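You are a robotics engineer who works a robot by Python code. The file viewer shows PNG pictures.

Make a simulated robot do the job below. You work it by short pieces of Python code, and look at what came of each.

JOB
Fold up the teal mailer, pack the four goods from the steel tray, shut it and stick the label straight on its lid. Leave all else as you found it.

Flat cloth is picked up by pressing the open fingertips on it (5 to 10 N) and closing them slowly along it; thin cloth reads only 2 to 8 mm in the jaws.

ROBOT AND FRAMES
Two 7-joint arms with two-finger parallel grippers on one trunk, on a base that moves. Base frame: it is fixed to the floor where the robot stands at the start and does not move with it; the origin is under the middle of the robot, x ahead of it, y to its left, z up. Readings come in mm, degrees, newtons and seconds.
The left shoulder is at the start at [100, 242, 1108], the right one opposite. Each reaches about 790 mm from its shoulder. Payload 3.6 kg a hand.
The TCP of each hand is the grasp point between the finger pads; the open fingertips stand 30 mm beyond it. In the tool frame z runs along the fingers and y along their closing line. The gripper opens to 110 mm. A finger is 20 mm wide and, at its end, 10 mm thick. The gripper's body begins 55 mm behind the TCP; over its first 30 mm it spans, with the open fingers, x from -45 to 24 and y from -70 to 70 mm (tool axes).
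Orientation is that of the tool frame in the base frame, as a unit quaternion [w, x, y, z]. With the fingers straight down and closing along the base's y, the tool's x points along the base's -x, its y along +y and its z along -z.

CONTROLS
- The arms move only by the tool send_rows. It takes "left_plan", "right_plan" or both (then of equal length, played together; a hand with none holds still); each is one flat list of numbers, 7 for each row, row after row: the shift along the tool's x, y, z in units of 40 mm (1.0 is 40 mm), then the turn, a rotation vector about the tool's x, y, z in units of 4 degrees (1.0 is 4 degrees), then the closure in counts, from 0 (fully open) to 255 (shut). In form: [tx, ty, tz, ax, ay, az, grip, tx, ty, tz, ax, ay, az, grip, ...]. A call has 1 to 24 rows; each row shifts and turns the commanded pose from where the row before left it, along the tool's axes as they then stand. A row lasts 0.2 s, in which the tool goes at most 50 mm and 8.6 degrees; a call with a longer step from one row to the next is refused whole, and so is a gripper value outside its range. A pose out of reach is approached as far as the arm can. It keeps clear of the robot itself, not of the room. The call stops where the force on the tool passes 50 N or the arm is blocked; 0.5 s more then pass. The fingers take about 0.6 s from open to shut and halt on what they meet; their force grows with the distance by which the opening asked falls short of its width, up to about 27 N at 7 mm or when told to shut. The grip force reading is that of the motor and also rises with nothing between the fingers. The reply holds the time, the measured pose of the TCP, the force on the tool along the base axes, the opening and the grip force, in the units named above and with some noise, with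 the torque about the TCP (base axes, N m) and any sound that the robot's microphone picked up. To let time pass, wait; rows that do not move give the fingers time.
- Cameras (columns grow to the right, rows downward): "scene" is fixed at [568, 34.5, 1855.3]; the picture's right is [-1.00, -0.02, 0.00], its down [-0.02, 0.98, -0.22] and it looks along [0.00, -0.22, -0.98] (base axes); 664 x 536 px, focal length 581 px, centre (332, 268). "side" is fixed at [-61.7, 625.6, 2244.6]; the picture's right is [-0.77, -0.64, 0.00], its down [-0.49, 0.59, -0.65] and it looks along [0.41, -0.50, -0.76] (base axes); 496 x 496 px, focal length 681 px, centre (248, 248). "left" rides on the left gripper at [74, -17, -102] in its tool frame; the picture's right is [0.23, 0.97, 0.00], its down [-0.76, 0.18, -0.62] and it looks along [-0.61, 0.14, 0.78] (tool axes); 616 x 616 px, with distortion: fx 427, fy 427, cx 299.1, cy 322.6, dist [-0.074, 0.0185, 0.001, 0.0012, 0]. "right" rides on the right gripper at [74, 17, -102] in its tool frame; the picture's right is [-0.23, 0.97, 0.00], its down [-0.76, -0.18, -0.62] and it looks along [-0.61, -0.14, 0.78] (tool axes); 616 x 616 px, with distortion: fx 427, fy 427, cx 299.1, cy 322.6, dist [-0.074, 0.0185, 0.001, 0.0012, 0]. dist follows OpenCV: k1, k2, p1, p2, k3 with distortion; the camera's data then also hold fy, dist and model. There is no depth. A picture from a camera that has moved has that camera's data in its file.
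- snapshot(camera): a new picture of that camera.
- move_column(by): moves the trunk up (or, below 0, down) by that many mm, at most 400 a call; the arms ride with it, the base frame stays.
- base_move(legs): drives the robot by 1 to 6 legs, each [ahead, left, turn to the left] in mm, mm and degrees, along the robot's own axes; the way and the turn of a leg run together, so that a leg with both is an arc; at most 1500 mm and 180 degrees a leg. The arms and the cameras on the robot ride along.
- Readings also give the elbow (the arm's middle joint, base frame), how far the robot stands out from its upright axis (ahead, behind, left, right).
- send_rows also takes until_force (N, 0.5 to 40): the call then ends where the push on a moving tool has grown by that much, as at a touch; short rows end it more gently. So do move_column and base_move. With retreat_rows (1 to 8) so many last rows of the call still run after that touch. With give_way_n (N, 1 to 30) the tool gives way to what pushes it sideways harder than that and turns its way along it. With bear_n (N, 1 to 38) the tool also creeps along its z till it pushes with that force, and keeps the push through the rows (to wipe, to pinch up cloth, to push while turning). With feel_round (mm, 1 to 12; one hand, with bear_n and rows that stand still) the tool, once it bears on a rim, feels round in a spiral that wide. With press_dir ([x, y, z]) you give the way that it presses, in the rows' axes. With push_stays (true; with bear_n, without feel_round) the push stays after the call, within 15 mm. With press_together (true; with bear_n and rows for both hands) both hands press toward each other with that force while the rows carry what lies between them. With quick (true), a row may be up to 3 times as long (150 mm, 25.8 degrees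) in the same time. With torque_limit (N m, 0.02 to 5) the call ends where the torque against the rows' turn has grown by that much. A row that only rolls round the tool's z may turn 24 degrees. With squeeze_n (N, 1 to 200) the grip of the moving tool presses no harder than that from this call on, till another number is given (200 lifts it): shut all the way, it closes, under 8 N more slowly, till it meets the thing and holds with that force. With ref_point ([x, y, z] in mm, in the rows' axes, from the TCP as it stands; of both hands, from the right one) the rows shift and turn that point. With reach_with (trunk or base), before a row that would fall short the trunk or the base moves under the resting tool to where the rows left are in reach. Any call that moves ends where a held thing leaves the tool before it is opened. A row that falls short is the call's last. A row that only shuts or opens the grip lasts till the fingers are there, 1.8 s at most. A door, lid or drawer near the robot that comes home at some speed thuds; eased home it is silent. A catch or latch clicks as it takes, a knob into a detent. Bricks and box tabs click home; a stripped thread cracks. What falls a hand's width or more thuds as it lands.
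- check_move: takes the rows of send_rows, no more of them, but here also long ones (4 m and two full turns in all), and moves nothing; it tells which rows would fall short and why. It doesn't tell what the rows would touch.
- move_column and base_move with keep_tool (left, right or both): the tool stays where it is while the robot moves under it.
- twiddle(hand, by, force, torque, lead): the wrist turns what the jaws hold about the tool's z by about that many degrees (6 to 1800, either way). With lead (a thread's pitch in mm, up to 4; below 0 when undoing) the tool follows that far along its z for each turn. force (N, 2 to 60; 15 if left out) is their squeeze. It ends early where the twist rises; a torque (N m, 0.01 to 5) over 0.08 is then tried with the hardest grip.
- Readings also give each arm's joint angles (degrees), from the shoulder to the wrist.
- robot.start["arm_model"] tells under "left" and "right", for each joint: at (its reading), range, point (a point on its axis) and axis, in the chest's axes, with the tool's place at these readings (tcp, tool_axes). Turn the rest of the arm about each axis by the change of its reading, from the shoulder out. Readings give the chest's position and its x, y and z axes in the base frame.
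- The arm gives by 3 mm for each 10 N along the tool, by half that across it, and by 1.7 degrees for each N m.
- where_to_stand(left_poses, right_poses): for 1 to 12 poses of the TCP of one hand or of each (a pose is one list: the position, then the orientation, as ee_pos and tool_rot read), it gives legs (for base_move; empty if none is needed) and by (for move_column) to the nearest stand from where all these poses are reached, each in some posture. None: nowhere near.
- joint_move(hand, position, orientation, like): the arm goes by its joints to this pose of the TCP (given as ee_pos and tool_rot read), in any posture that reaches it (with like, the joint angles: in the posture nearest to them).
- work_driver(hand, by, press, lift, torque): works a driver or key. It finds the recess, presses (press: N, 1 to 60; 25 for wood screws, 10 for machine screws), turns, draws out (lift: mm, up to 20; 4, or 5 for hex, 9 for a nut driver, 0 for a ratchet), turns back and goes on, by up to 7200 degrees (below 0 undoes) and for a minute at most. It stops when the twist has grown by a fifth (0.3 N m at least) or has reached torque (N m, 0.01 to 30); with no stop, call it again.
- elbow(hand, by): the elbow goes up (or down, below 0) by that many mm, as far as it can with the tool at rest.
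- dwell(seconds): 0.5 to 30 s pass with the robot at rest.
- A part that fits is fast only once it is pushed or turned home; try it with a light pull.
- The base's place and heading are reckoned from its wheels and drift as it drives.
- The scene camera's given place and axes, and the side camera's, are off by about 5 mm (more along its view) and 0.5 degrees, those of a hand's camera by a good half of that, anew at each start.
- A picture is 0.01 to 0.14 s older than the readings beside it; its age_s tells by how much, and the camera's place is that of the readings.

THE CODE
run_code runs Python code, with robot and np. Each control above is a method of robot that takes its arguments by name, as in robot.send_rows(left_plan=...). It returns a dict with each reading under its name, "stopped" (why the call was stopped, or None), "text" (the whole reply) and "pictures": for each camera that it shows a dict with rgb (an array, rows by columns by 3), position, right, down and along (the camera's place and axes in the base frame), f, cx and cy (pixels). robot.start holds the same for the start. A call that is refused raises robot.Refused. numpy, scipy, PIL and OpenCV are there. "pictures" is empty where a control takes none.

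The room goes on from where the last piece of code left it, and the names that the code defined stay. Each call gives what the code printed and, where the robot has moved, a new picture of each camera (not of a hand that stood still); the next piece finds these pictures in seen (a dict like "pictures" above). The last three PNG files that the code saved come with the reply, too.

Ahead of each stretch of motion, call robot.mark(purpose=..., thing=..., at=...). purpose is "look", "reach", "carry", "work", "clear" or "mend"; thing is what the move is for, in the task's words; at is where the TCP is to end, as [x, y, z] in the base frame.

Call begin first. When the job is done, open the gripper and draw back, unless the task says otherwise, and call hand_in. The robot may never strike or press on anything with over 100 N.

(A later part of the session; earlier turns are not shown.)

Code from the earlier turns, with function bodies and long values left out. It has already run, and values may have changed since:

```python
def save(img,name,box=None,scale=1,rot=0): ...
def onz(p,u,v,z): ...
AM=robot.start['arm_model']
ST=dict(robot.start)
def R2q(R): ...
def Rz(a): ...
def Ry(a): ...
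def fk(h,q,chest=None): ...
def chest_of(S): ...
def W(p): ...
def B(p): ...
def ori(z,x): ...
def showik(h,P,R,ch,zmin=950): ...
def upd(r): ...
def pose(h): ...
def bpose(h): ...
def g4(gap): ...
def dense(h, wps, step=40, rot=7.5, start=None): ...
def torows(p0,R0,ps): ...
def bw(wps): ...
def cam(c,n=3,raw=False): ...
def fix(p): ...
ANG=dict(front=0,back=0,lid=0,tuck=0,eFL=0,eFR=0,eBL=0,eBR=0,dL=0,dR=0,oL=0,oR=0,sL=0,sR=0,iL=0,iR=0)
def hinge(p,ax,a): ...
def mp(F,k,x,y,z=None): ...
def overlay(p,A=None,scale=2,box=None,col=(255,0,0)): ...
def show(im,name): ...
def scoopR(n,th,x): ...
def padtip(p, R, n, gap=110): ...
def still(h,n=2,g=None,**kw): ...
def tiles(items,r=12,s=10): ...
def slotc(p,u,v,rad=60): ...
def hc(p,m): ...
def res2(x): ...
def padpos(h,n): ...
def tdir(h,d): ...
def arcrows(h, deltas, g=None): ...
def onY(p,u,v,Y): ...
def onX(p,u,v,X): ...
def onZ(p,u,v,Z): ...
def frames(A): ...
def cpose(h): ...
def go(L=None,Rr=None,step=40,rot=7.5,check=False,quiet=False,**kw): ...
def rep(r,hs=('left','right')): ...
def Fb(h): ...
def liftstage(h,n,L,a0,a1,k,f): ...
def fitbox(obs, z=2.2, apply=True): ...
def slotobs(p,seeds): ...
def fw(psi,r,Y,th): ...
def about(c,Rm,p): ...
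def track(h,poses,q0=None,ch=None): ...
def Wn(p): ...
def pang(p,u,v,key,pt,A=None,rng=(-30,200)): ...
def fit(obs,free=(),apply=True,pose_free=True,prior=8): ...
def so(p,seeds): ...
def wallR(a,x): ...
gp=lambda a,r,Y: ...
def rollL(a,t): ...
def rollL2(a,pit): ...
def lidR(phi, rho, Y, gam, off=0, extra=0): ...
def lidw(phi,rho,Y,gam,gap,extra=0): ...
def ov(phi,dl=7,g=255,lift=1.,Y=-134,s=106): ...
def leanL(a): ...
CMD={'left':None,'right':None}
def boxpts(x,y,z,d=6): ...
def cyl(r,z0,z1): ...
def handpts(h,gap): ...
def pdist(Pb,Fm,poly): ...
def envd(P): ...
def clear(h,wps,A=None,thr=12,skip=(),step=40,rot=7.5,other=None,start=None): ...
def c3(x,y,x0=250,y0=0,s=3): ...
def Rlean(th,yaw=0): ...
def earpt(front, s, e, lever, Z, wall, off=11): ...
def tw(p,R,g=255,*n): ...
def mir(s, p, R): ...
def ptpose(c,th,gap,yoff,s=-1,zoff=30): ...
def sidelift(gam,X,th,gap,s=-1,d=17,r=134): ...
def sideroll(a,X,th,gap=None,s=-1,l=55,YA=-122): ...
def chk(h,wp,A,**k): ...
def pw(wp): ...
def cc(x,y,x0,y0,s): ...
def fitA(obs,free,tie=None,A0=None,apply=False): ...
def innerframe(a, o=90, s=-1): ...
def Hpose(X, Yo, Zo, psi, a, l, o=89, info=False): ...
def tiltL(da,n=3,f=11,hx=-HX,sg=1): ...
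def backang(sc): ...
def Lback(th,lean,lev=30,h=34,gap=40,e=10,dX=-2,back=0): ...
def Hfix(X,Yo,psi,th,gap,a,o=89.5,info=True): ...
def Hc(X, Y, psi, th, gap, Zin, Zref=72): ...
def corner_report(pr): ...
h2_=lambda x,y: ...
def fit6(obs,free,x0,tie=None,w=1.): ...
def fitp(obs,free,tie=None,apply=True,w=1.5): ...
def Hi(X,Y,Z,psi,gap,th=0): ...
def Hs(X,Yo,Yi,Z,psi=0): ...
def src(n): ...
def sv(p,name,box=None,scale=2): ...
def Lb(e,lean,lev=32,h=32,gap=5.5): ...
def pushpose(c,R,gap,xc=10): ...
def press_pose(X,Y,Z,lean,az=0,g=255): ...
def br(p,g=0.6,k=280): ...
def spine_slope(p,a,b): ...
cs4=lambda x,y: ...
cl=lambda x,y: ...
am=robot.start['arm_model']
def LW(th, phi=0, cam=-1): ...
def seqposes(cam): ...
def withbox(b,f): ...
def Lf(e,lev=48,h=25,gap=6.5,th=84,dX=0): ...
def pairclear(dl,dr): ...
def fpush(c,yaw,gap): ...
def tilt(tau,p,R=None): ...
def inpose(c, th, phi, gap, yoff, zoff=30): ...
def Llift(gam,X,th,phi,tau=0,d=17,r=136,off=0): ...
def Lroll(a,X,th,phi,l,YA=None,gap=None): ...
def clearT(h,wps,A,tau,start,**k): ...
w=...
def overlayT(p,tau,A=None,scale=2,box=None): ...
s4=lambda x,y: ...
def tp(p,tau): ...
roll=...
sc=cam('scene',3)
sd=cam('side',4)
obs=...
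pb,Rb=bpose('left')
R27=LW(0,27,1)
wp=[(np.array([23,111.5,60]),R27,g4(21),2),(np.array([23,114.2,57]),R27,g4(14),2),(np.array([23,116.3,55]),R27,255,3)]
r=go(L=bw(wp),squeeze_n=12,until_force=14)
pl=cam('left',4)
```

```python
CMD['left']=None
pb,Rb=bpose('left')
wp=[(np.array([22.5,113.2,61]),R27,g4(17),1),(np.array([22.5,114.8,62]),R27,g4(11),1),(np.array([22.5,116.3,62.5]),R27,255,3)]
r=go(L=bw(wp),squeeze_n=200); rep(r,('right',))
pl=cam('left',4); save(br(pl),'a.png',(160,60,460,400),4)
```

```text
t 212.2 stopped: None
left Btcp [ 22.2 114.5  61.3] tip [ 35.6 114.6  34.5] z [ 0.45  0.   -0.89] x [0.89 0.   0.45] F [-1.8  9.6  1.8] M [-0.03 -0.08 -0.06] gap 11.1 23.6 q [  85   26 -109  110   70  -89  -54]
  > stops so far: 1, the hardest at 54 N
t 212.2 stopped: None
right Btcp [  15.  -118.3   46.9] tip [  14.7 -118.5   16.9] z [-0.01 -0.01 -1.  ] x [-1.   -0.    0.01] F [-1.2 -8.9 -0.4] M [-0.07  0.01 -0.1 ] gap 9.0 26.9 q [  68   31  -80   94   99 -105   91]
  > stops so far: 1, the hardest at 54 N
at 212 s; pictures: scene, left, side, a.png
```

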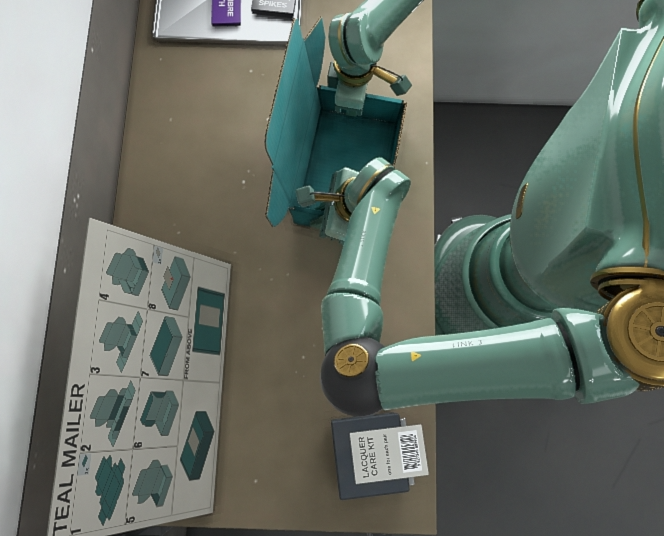

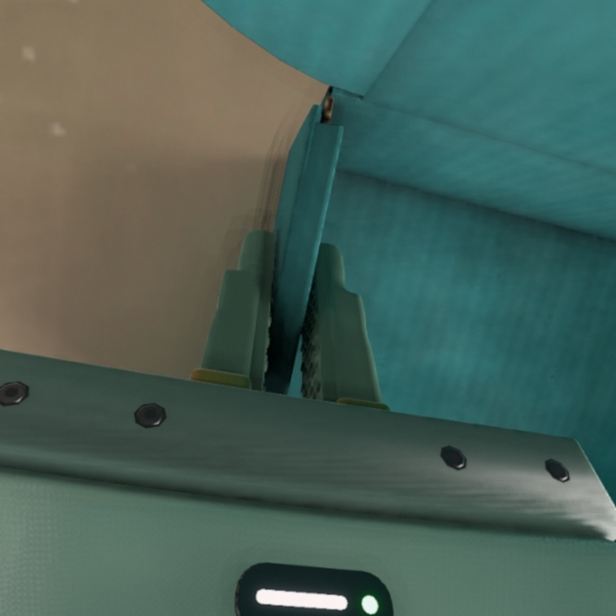

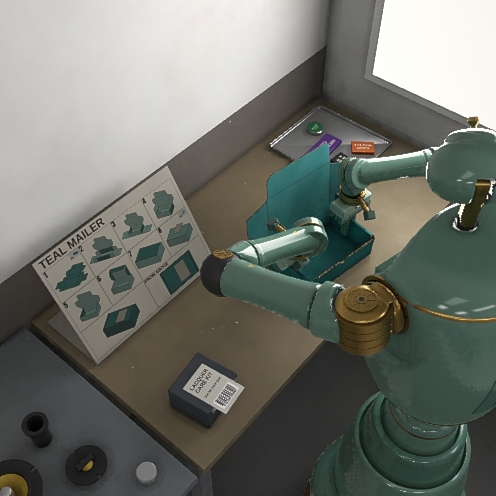

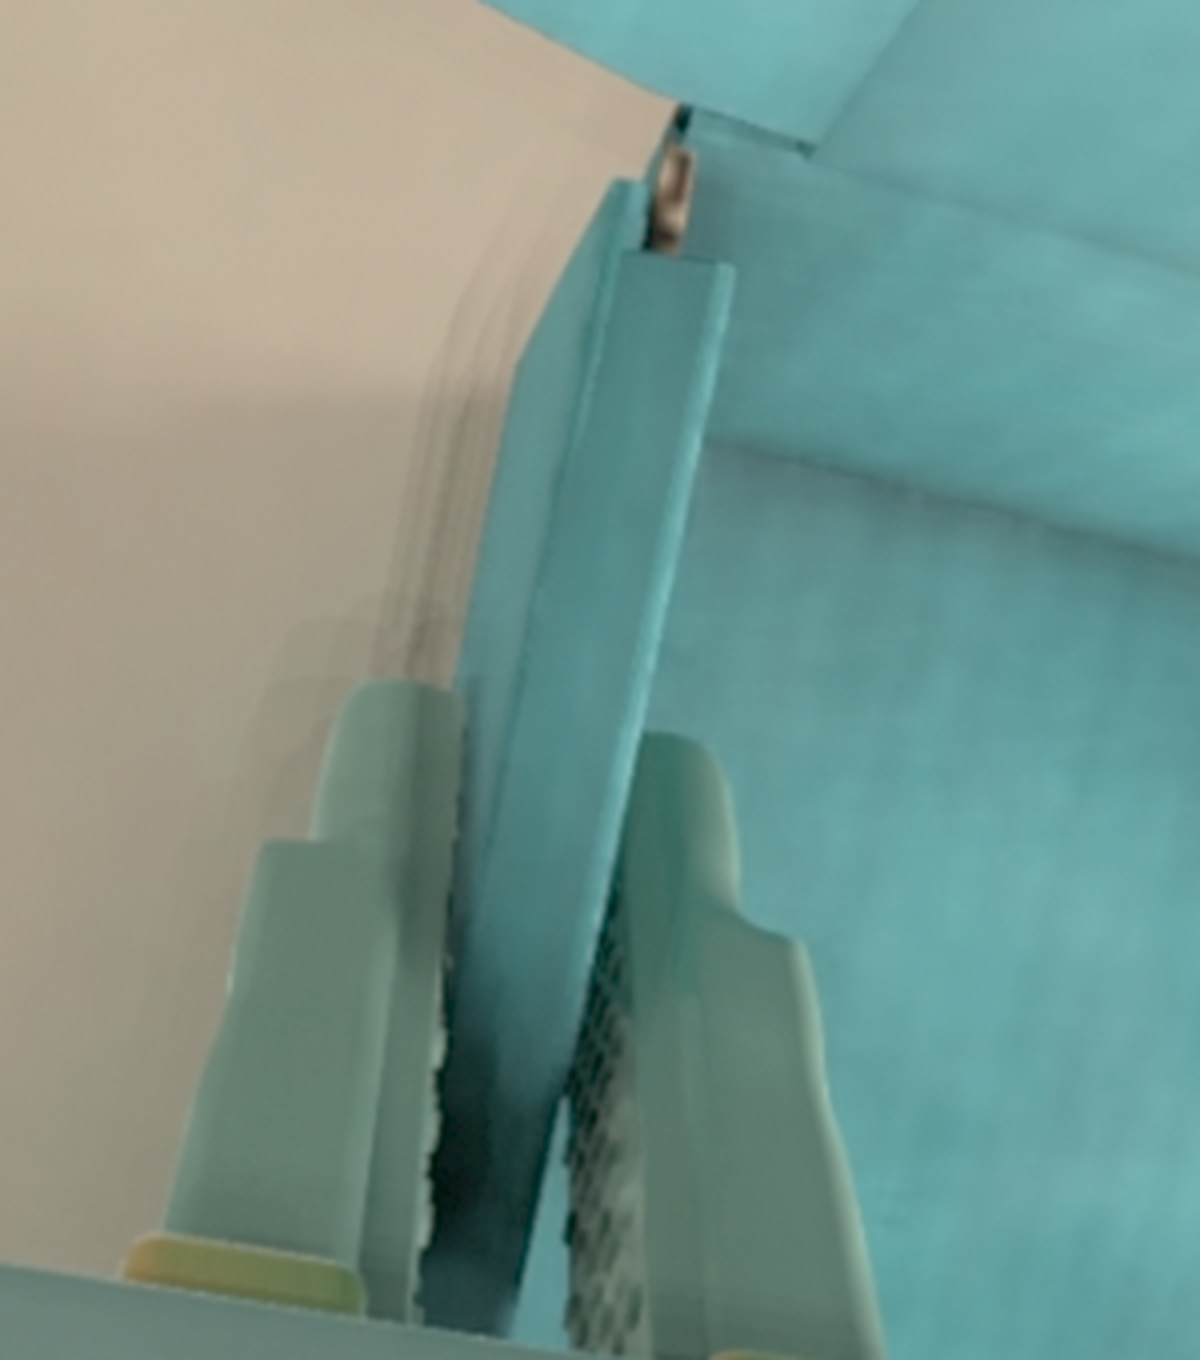

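```python
pc=B(cpose('left')[0])
r=go(L=bw([(pc+[0,3.5,0.5],R27,255,3)])); rep(r,('right',))
pl=cam('left',4); save(br(pl),'a.png',(160,60,460,400),4)
sd=cam('side',6); save(br(sd),'c.png',(240,200,390,320),8)
```

```text
t 213.2 stopped: None
left Btcp [ 21.2 118.1  60.4] tip [ 34.7 118.3  33.6] z [ 0.45  0.01 -0.89] x [0.89 0.   0.45] F [-0.1  1.   0.7] M [-0.19 -0.14 -0.08] gap 8.9 26.1 q [  85   26 -109  110   70  -89  -54]
  > stops so far: 1, the hardest at 54 N
t 213.2 stopped: None
right Btcp [  13.9 -117.1   48.4] tip [  13.7 -117.3   18.4] z [-0.01 -0.01 -1.  ] x [-1.   -0.    0.01] F [ 0.4 -0.6 -1.5] M [ 0.04  0.11 -0.03] gap 9.0 27.0 q [  68   31  -80   94   99 -105   91]
  > stops so far: 1, the hardest at 54 N
at 213 s; pictures: scene, side, a.png, c.png
```

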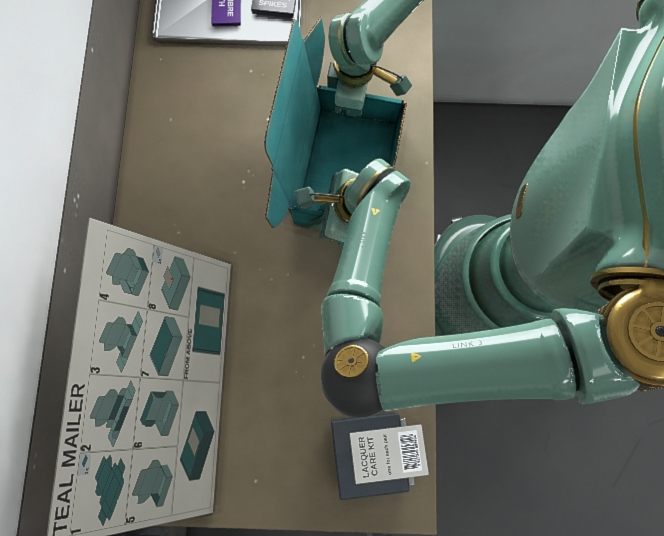

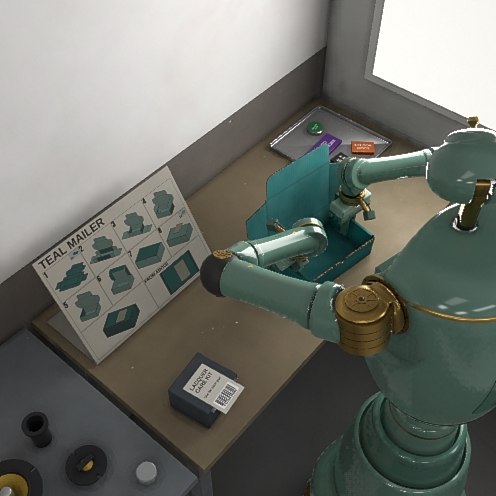

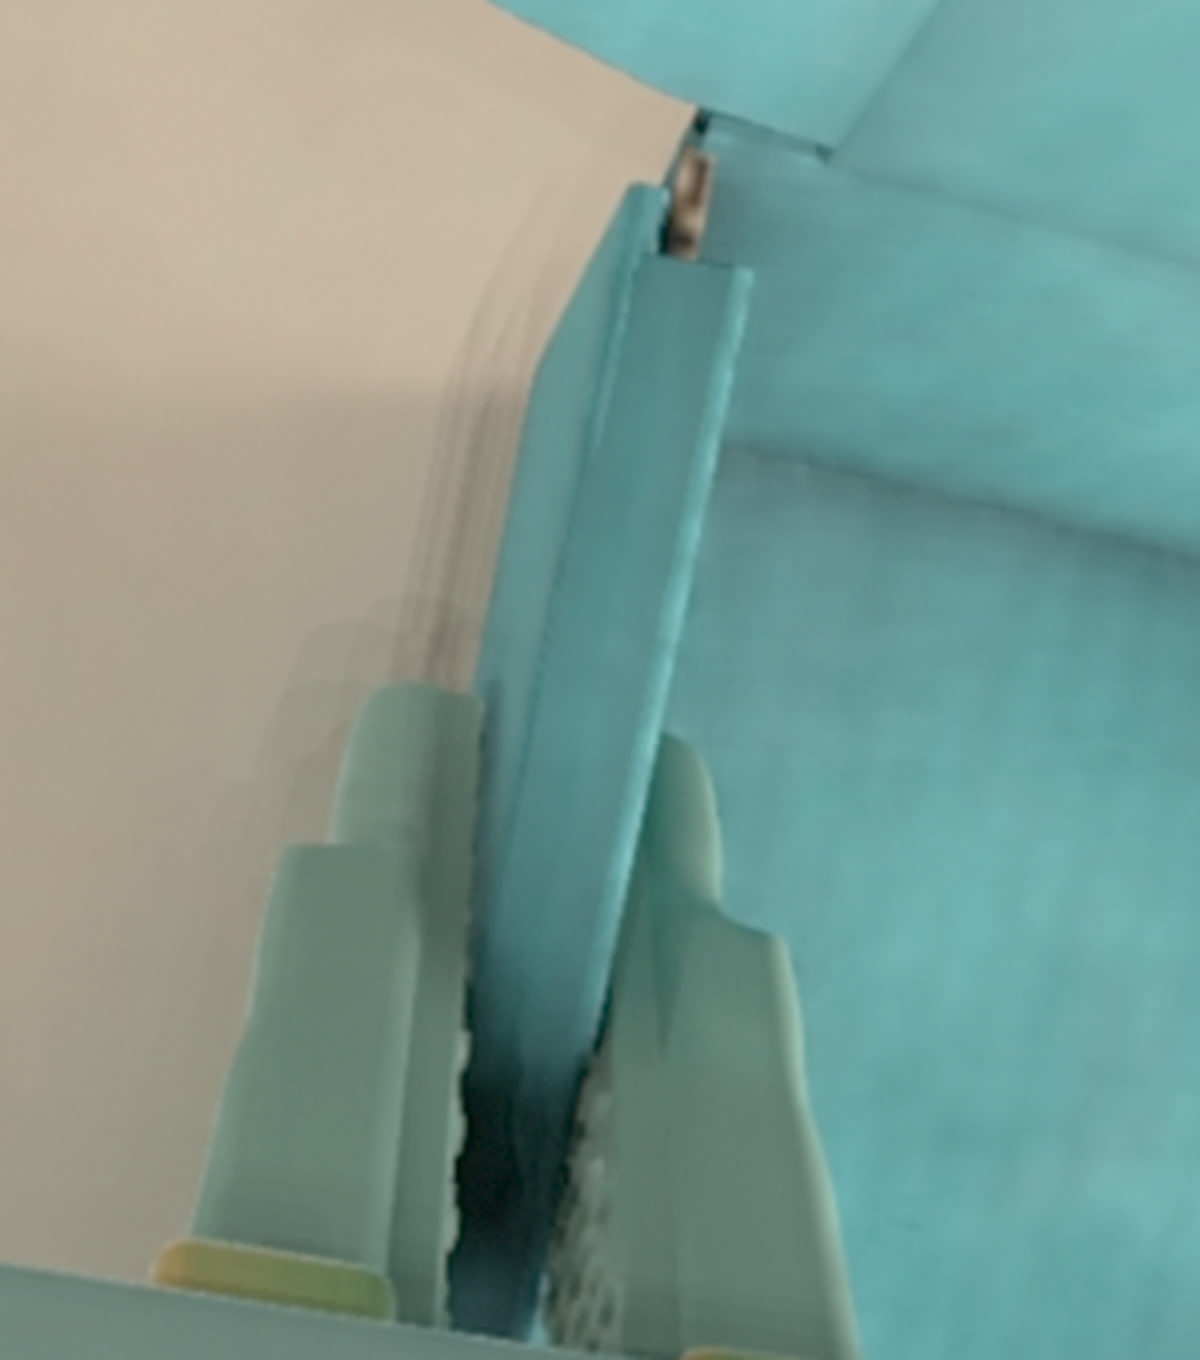

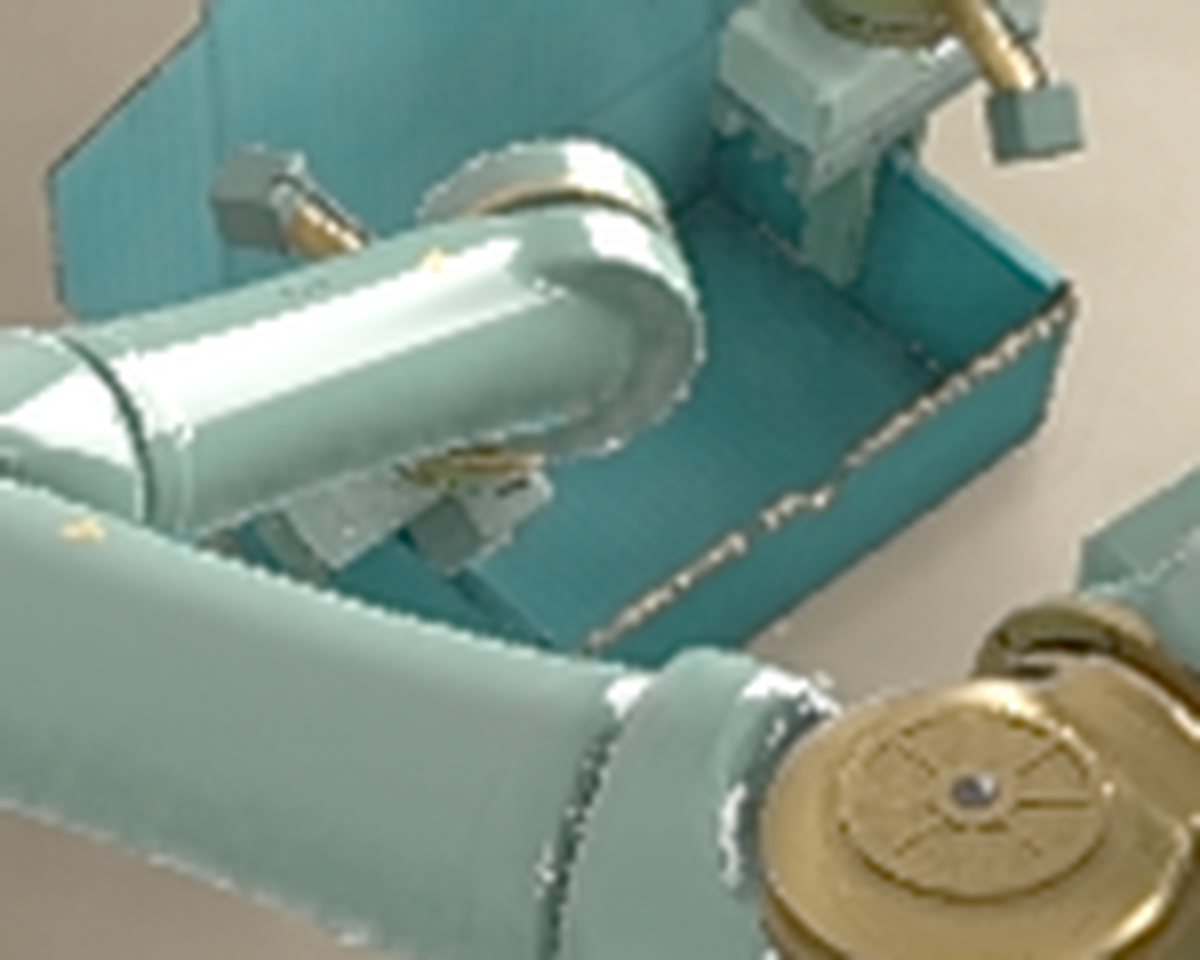

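```python
robot.mark(purpose='work',thing='mailer left side wall',at=list(map(float,pose('left')[0]+[0,0,-17])))
r=still('left',1,squeeze_n=5)
r=still('left',6,bear_n=30,press_dir=tdir('left',[0,0,-1]),push_stays=True); CMD['left']=None
rep(r,('right',))
pl=cam('left',4); save(br(pl),'a.png',(160,40,460,400),3.7)
sd=cam('side',6); save(br(sd),'c.png',(240,200,390,320),8)
```

```text
t 213.7 stopped: None
left Btcp [ 21.1 118.3  60.4] tip [ 34.5 118.6  33.6] z [ 0.45  0.01 -0.89] x [ 0.89 -0.    0.45] F [-0.2  2.3  1.4] M [-0.18 -0.06 -0.04] gap 9.4 6.9 q [  85   26 -109  110   70  -89  -54]
  > stops so far: 1, the hardest at 54 N
t 215.4 stopped: None
left Btcp [ 21.2 118.4  42.2] tip [ 34.1 118.5  15.1] z [ 0.43  0.   -0.9 ] x [ 0.9  -0.    0.43] F [-1.3  5.  19.3] M [-0.11  0.89  0.02] gap 9.8 5.7 q [  83   26 -110  107   68  -86  -56]
  > heard: click, click
  > stops so far: 1, the hardest at 54 N
t 215.4 stopped: None
right Btcp [  13.9 -117.4   48.7] tip [  13.7 -117.6   18.7] z [-0.01 -0.01 -1.  ] x [-1.   -0.    0.01] F [ 0.9 -2.8 -0.4] M [-0.04 -0.07 -0.03] gap 9.0 27.3 q [  68   31  -80   94   99 -105   91]
  > heard: click, click
  > stops so far: 1, the hardest at 54 N
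at 215 s; pictures: scene, left, side, a.png, c.png
```

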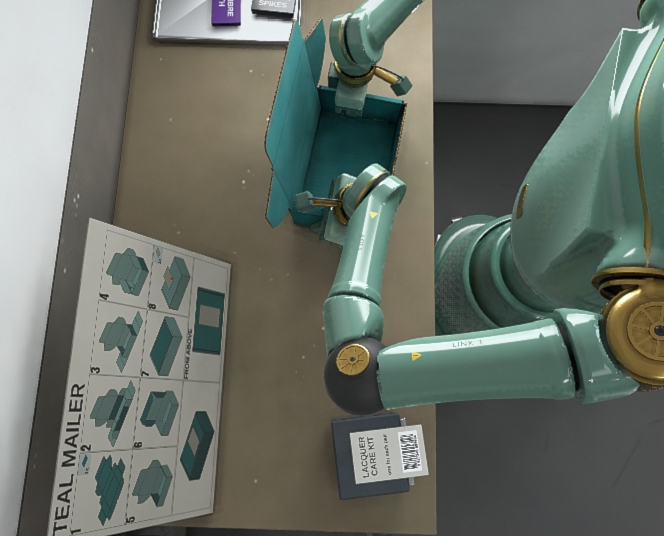

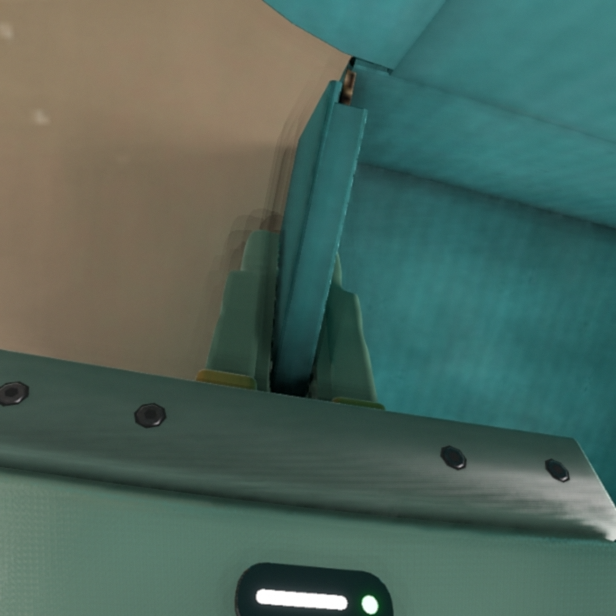

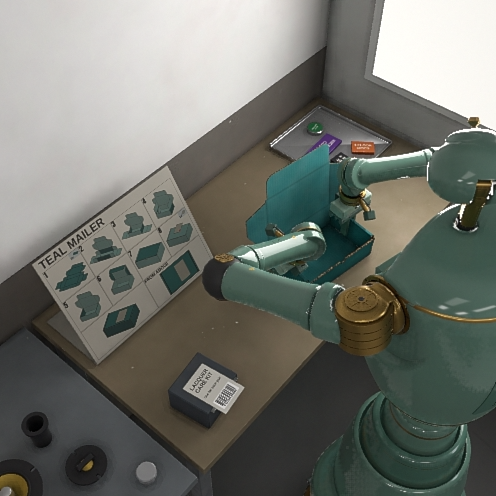

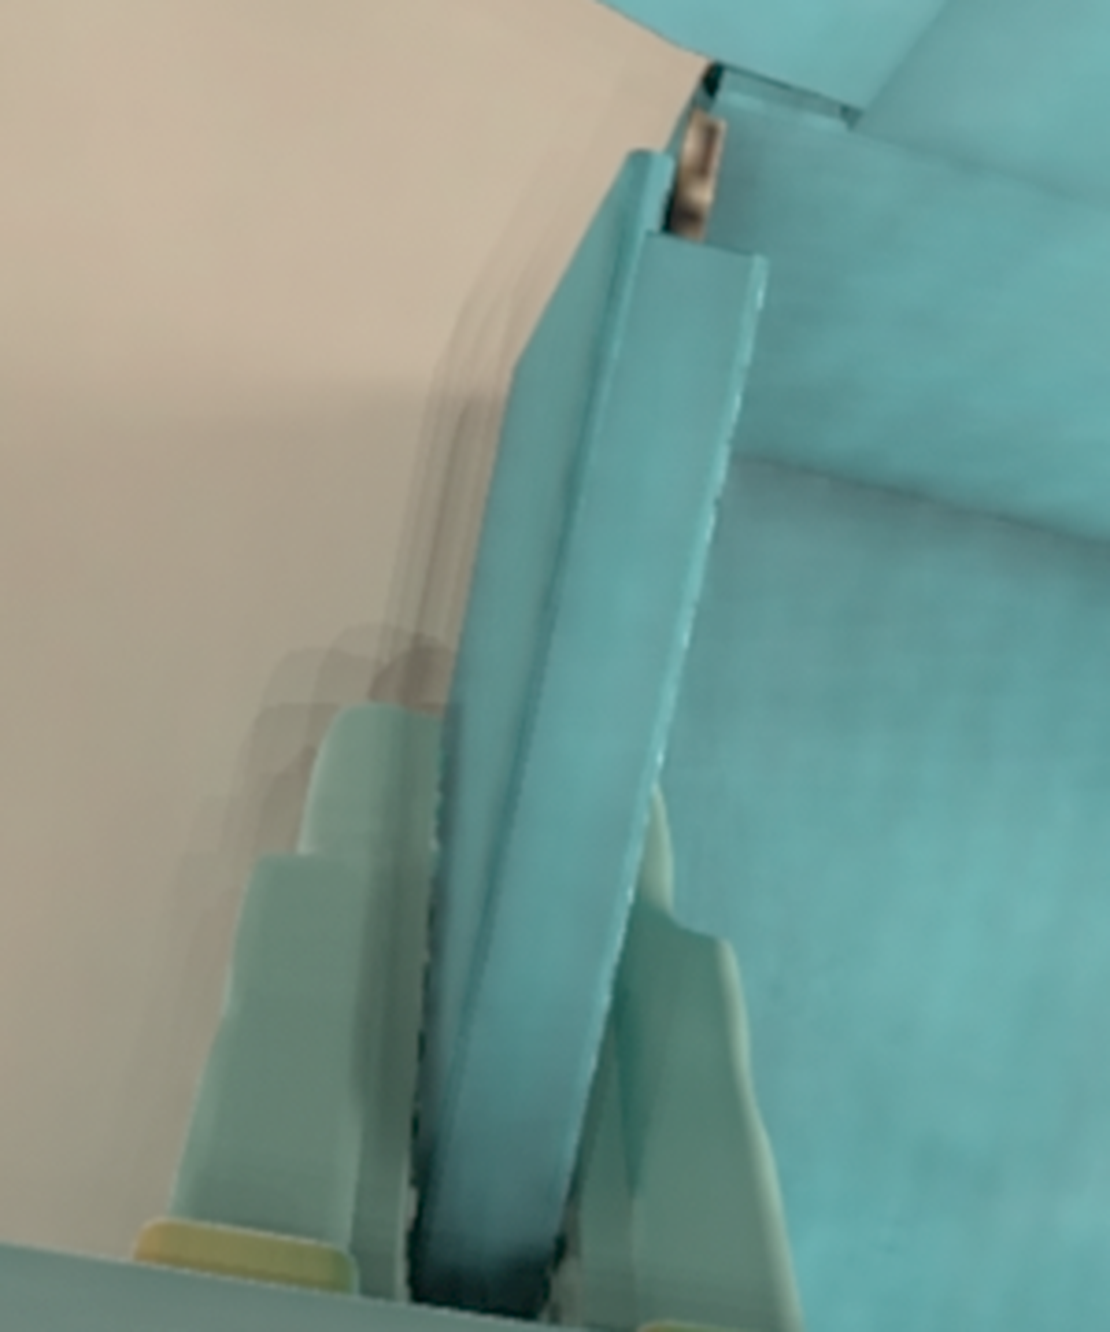

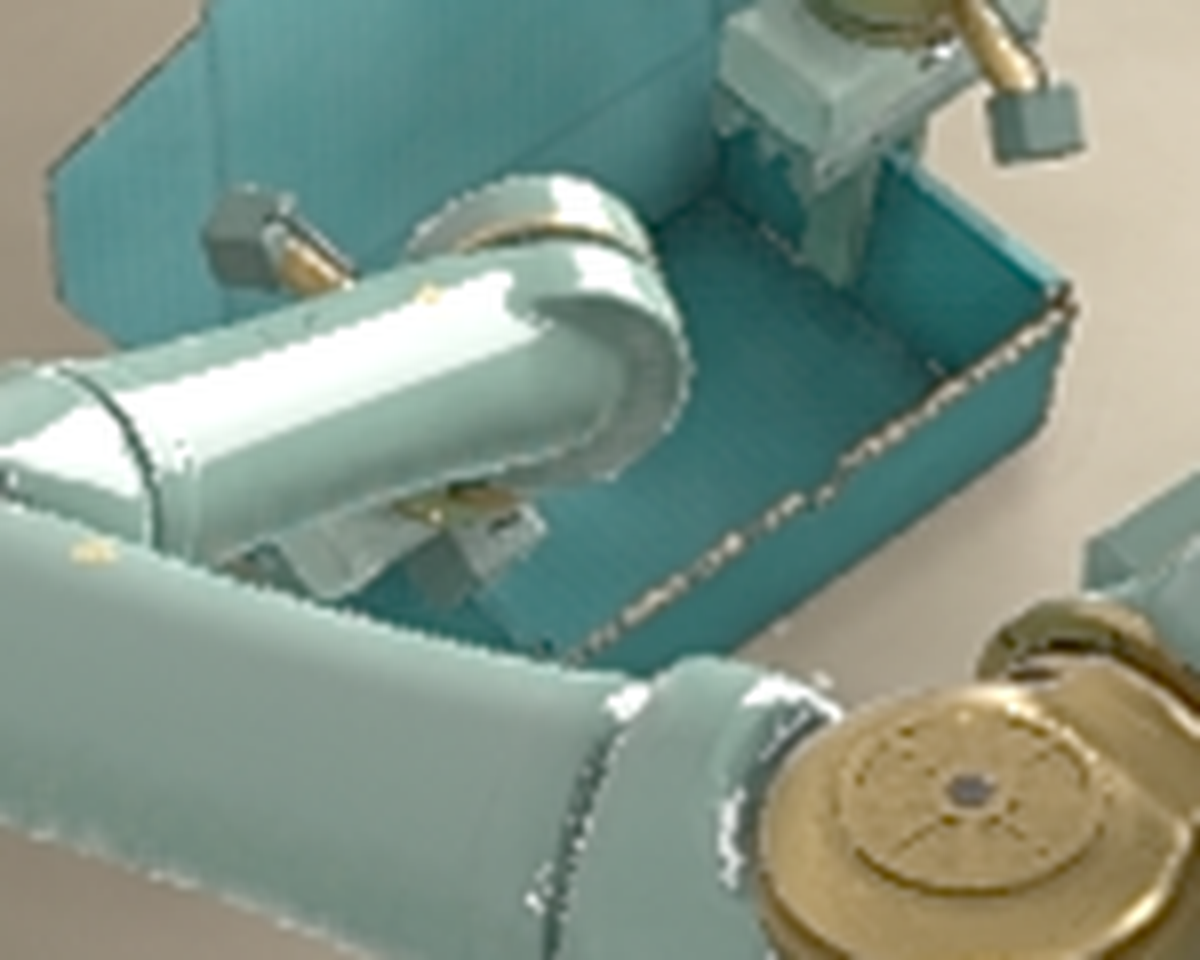

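```python
ANG.update(oL=90,sL=85,iL=95,sR=82,iR=98)
sd=cam('side',16); sc=cam('scene',10)
save(sd['rgb'],'a.png',(262,100,402,195),10); save(sc['rgb'],'b.png',(145,0,315,60),8)
save(sc['rgb'],'c.png',(40,210,240,536),4,rot=-90)
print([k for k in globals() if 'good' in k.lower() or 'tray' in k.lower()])
```

```text
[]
at 215 s; pictures: a.png, b.png, c.png
```

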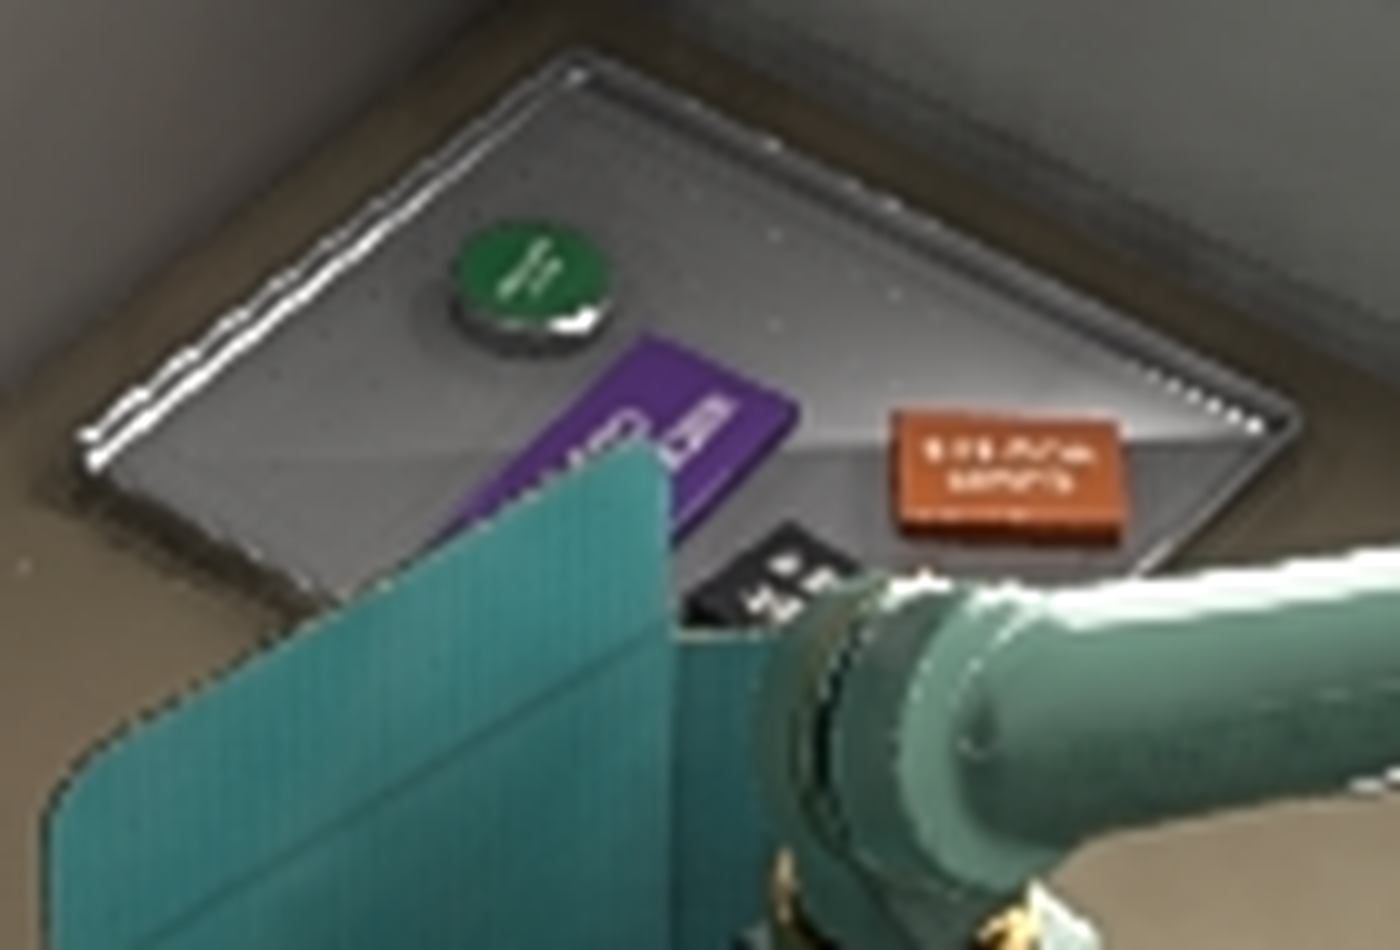

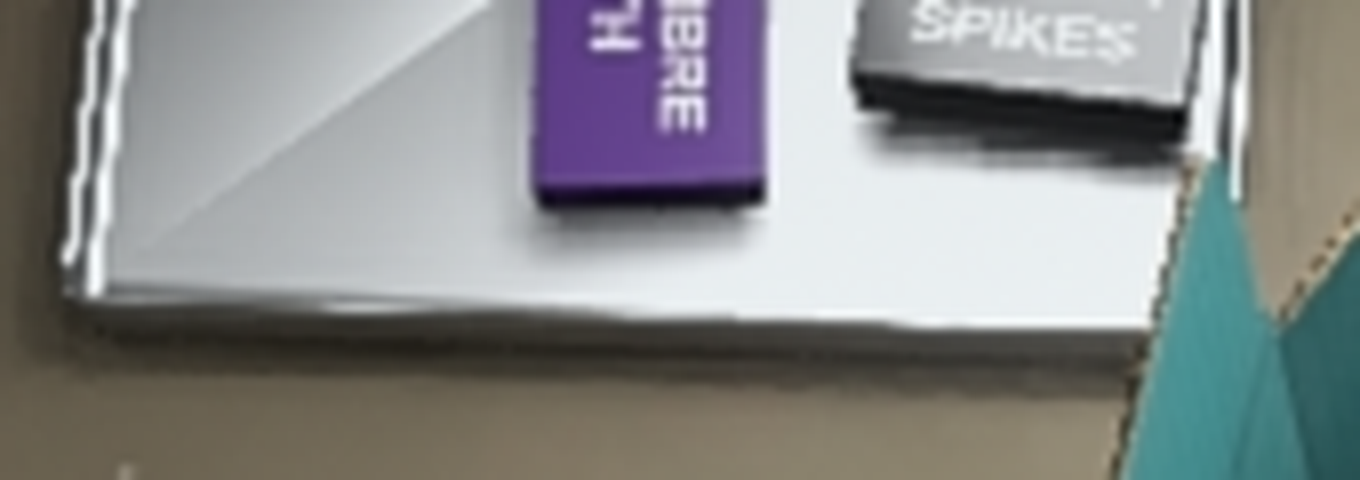

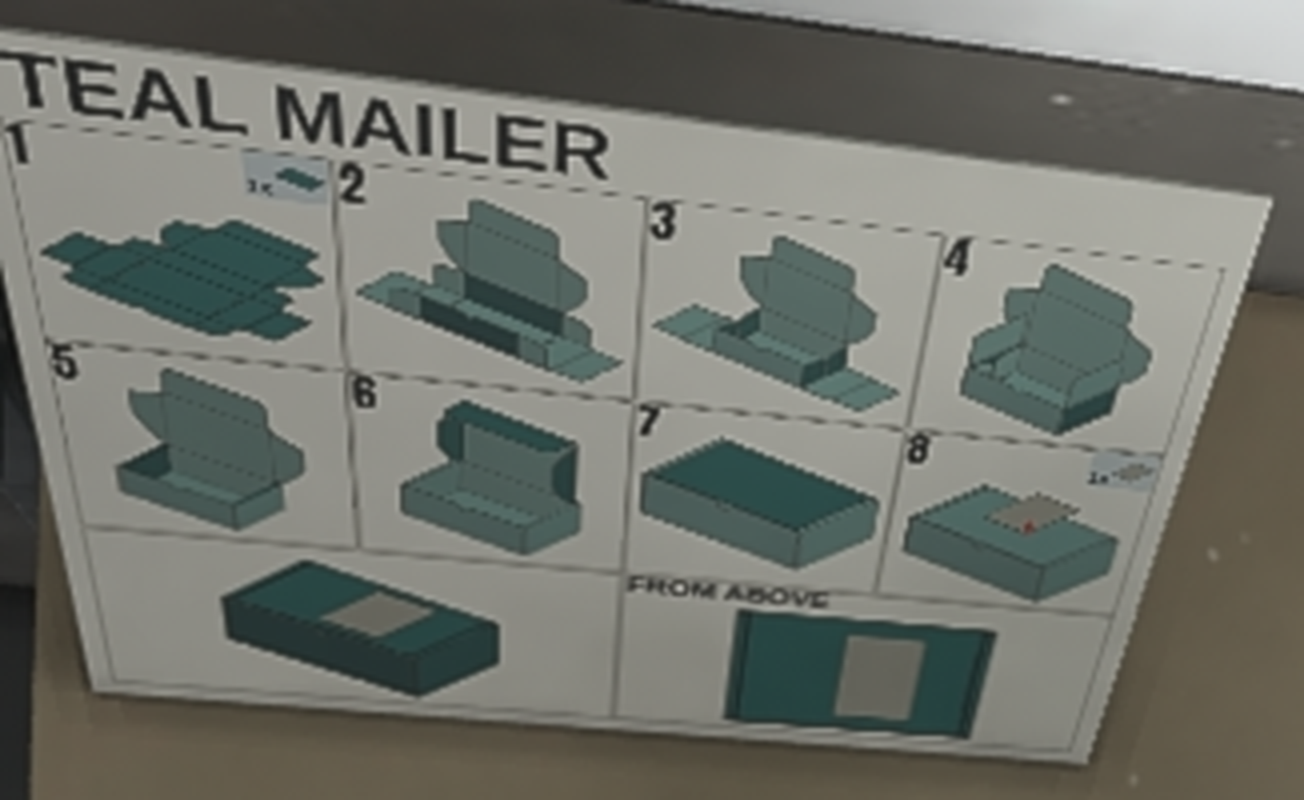

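```python
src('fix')
s0=dict(sd); s0['rgb']=robot.start['pictures']['side']['rgb']
save(s0['rgb'],'a.png',(262,100,402,195),10)
sdp=lambda x,y: cc(x,y,262,100,10); scp=lambda x,y: cc(x,y,145,0,8)
TZ_=820.3
print('tin',[onz(sd,*sdp(*q),TZ_+22).round(0) for q in ((453,270),(611,270),(532,218),(532,320))])
print('orange',[onz(sd,*sdp(*q),TZ_+18).round(0) for q in ((893,408),(1118,420),(1128,520),(897,510))])
print('purple far',[onz(sd,*sdp(*q),TZ_+16).round(0) for q in ((648,332),(800,402))])
print('purple near',[onz(sc,*scp(*q),TZ_+16).round(0) for q in ((533,182),(767,177))],[onz(sc,*scp(*q),TZ_+2).round(0) for q in ((538,210),(765,206))])
print('black near',[onz(sc,*scp(*q),TZ_+22).round(0) for q in ((851,70),(1186,108))],[onz(sc,*scp(*q),TZ_+2).round(0) for q in ((857,108),(1184,146))])
print('black far',onz(sd,*sdp(790,520),TZ_+22).round(0))
print('tray',[onz(sd,*sdp(*q),TZ_+16).round(0) for q in ((80,435),(582,52),(1300,415))],[onz(sc,*scp(*q),TZ_+16).round(0) for q in ((65,295),(1150,332),(1245,30))])
```

```text
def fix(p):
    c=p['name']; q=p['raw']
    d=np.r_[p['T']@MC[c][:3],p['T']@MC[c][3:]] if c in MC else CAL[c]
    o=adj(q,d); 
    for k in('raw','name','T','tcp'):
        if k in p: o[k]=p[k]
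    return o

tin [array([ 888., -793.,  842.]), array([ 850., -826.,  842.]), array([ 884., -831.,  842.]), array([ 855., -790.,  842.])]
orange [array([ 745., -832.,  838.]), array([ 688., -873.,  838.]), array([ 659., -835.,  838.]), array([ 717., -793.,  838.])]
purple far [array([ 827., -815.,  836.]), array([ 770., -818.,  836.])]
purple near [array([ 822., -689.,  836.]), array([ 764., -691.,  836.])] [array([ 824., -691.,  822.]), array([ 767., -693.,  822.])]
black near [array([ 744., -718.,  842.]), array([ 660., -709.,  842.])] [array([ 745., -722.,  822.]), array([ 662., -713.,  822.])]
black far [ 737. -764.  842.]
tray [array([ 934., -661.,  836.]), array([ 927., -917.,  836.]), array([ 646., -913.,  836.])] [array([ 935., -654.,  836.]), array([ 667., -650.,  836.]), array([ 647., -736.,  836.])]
at 215 s; pictures: a.png
```

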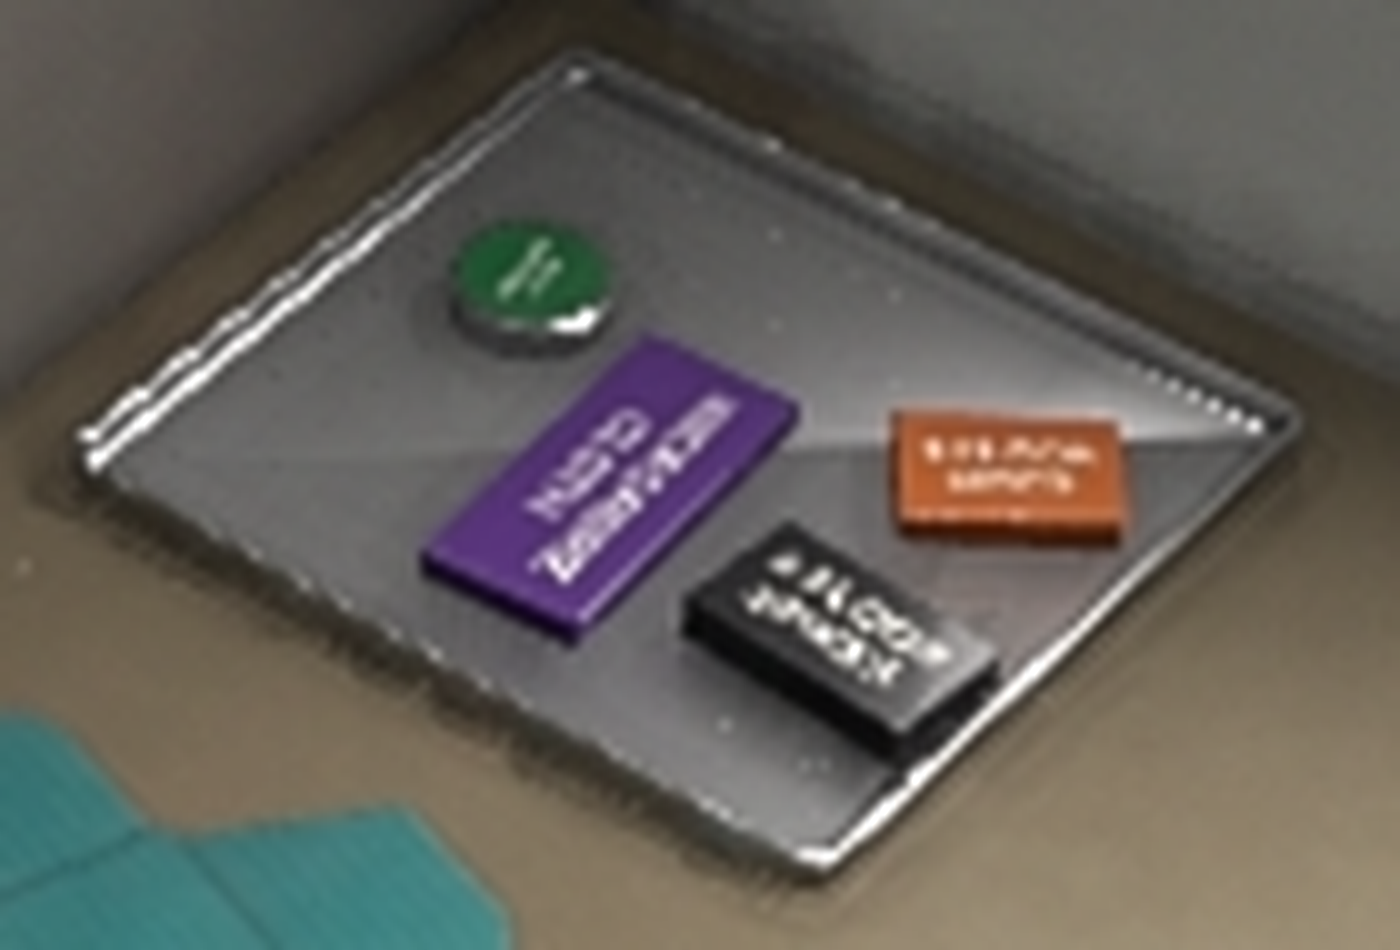

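```python
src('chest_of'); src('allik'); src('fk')
print({k:(np.round(v,1).tolist() if not isinstance(v,str) else v) for k,v in am['right'].items()})
print(chest_of(ST))
def RG(yaw,phi=0): return Rz(yaw)@Ry(-phi)@ori([0,0,-1],[-1,0,0])
picks={'tin':([869,-810,856],RG(-12,20)),'orange':([702,-833,856],RG(36,10)),'purple':([796,-753,855],RG(92,0)),'black':([700,-738,857],RG(-6,5))}
w=robot.where_to_stand(right_poses=[list(map(float,p))+list(map(float,R2q(R))) for p,R in picks.values()]); print(w['text'] if 'text' in w else w)
```

```text
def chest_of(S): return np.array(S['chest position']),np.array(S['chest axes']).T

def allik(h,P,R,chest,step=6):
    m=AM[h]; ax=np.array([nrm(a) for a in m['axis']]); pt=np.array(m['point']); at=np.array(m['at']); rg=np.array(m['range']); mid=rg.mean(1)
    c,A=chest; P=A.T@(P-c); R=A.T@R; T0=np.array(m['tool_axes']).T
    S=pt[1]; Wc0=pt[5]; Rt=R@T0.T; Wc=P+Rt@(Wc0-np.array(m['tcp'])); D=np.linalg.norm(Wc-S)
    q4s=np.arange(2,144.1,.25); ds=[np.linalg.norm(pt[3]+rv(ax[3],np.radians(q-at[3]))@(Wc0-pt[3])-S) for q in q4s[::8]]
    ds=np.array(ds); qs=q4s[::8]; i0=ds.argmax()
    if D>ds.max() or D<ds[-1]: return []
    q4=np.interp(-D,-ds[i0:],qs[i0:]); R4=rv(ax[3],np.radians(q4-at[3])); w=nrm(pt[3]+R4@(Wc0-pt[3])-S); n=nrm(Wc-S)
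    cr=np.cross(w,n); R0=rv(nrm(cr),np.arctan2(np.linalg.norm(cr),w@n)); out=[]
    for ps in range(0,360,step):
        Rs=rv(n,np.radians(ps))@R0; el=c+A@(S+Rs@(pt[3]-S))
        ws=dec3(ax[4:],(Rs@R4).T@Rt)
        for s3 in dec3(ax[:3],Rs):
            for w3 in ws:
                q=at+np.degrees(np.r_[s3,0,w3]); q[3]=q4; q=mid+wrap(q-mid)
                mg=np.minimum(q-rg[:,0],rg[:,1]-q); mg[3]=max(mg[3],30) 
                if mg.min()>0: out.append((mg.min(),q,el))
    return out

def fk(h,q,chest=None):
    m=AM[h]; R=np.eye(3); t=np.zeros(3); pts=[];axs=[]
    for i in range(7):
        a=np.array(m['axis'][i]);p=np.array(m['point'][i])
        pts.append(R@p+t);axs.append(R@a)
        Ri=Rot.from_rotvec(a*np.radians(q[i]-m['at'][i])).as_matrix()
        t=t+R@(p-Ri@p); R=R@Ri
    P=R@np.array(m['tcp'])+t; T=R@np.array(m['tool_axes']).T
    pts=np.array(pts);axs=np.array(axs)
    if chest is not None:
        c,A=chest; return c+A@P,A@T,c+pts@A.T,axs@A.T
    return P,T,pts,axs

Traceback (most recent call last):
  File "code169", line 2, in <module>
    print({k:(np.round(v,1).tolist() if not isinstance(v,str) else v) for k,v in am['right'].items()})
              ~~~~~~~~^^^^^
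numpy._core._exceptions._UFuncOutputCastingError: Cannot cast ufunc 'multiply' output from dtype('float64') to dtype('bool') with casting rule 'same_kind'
at 215 s; pictures: none, as the robot has not moved
```

```python
print(np.round(AM['right']['point'],0),np.round(AM['right']['tcp']))
ch0=chest_of(ST); print(ch0, ST['robot x, y, heading'])
P_,T_,pts_,ax_=fk('right',ST['right_joint angles'],ch0); print(pts_.round(0),P_.round(0), np.linalg.norm(pts_[5]-pts_[1]))
def RG(yaw,phi=0): return Rz(yaw)@Ry(-phi)@ori([0,0,-1],[-1,0,0])
picks={'tin':([869,-810,856],RG(-12,20)),'orange':([702,-833,856],RG(36,10)),'purple':([796,-753,855],RG(92,0)),'black':([700,-738,857],RG(-6,5))}
w=robot.where_to_stand(right_poses=[list(map(float,p))+list(map(float,R2q(R))) for p,R in picks.values()]); print(w['text'] if 'text' in w else w)
def chest_at(x,y,hd,dz=0):
    x0,y0,h0=ST['robot x, y, heading']; Rm=Rz(hd-h0); return np.array([x,y,dz])+Rm@(ch0[0]-[x0,y0,0]),Rm@ch0[1]
for st in ((190,-430,-10),(200,-450,0),(230,-440,0),(230,-440,-10),(260,-440,0)):
    print(st)
    for k,(p,R) in picks.items(): print('  ',k,showik('right',np.array(p,float),R,chest_at(*st),900))
```

```text
[[  19. -173.    0.]
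 [  19. -242.    0.]
 [  -2. -308.   62.]
 [ -25. -476.  203.]
 [  64. -484.  166.]
 [ 226. -450.   62.]
 [ 238. -450.    8.]] [ 269. -450. -123.]
(array([ 154.1, -269.8, 1222.5]), array([[ 0.97,  0.23,  0.11],
       [-0.23,  0.97, -0.03],
       [-0.12,  0.  ,  0.99]])) [113.3, -258.6, -13.2]
[[ 133. -443. 1220.]
 [ 117. -509. 1220.]
 [ 174. -573. 1182.]
 [ 329. -700. 1090.]
 [ 409. -650. 1072.]
 [ 540. -505. 1060.]
 [ 540. -506. 1005.]] [ 539. -507.  870.] 452.80237543722853
legs: [[225.0, -75.0, 0.0], [0.0, 0.0, 15.0]]
by: 0.0
(190, -430, -10)
   tin -- | --
   orange m35 [  71   42  -79   68 -124   80  137] ez1116 (991..1235) | m64 [ 67  41 -71  68  98 -84   3] ez1101 (991..1235)
   purple -- | --
   black m24 [ 41   3  -9  76 139 131 136] ez978 (977..1243) | m55 [ 74  33 -86  76  96 -87  66] ez1117 (977..1243)
(200, -450, 0)
   tin m23 [ 62   0  32  39 133  83 148] ez1061 (1053..1177) | m37 [  84   28 -110   39  107  -55   43] ez1148 (1053..1177)
   orange m27 [  56   58  -64   86 -131   82  145] ez1107 (955..1281) | m57 [ 71  60 -86  86 100 -72  10] ez1143 (955..1281)
   purple m48 [  82   30  -99   51 -114   83   86] ez1145 (1030..1205) | m49 [ 79  30 -92  51 110 -86 -45] ez1134 (1030..1205)
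   black m28 [  90   47 -112   92 -120   70 -144] ez1180 (946..1263) | m52 [ 78  49 -95  92  95 -81  76] ez1143 (946..1263)
(230, -440, 0)
   tin m24 [ 52   1  23  55 139  94 143] ez1020 (1016..1207) | m53 [ 75  38 -87  55  87 -65  53] ez1125 (1016..1207)
   orange m26 [  47   63  -56   93 -133   83  145] ez1105 (944..1297) | m51 [ 75  66 -94  93  99 -67  11] ez1162 (944..1297)
   purple m46 [  81   38  -97   64 -118   83   92] ez1146 (1001..1228) | m60 [ 73  38 -82  64 103 -91 -38] ez1119 (1001..1228)
   black m30 [  89   52 -112   99 -125   71 -141] ez1181 (934..1278) | m44 [ 75  54 -92  99  93 -82  79] ez1141 (934..1278)
(230, -440, -10)
   tin m18 [ 67  -4  23  27 138  76 154] ez1088 (1085..1154) | m30 [  84   12 -115   27  118  -55   33] ez1139 (1085..1155)
   orange m28 [  66   48  -75   82 -130   81  143] ez1109 (963..1247) | m61 [ 71  49 -84  82  99 -76   9] ez1126 (963..1247)
   purple m40 [  80   17  -92   43 -122   87   80] ez1130 (1049..1194) | m40 [ 80  17 -92  43 109 -87 -49] ez1130 (1049..1194)
   black m26 [  95   34 -121   88 -113   65 -144] ez1197 (953..1256) | m55 [ 71  38 -84  88  93 -91  74] ez1108 (953..1256)
(260, -440, 0)
   tin m25 [  90   42 -117   68 -113   52 -147] ez1178 (989..1229) | m65 [ 68  44 -76  68  80 -71  60] ez1110 (989..1229)
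   orange m24 [  38   66  -48  100 -136   83  147] ez1103 (933..1306) | m44 [ 71  71 -91 100  95 -67  14] ez1163 (933..1306)
   purple m43 [  85   43 -104   75 -116   79  100] ez1161 (978..1240) | m65 [ 65  42 -71  75  99 -98 -32] ez1099 (978..1240)
   black m34 [  88   56 -112  107 -129   72 -137] ez1180 (924..1283) | m37 [  80   57 -101  107   90  -78   83] ez1159 (924..1283)
at 215 s; pictures: scene, side
```

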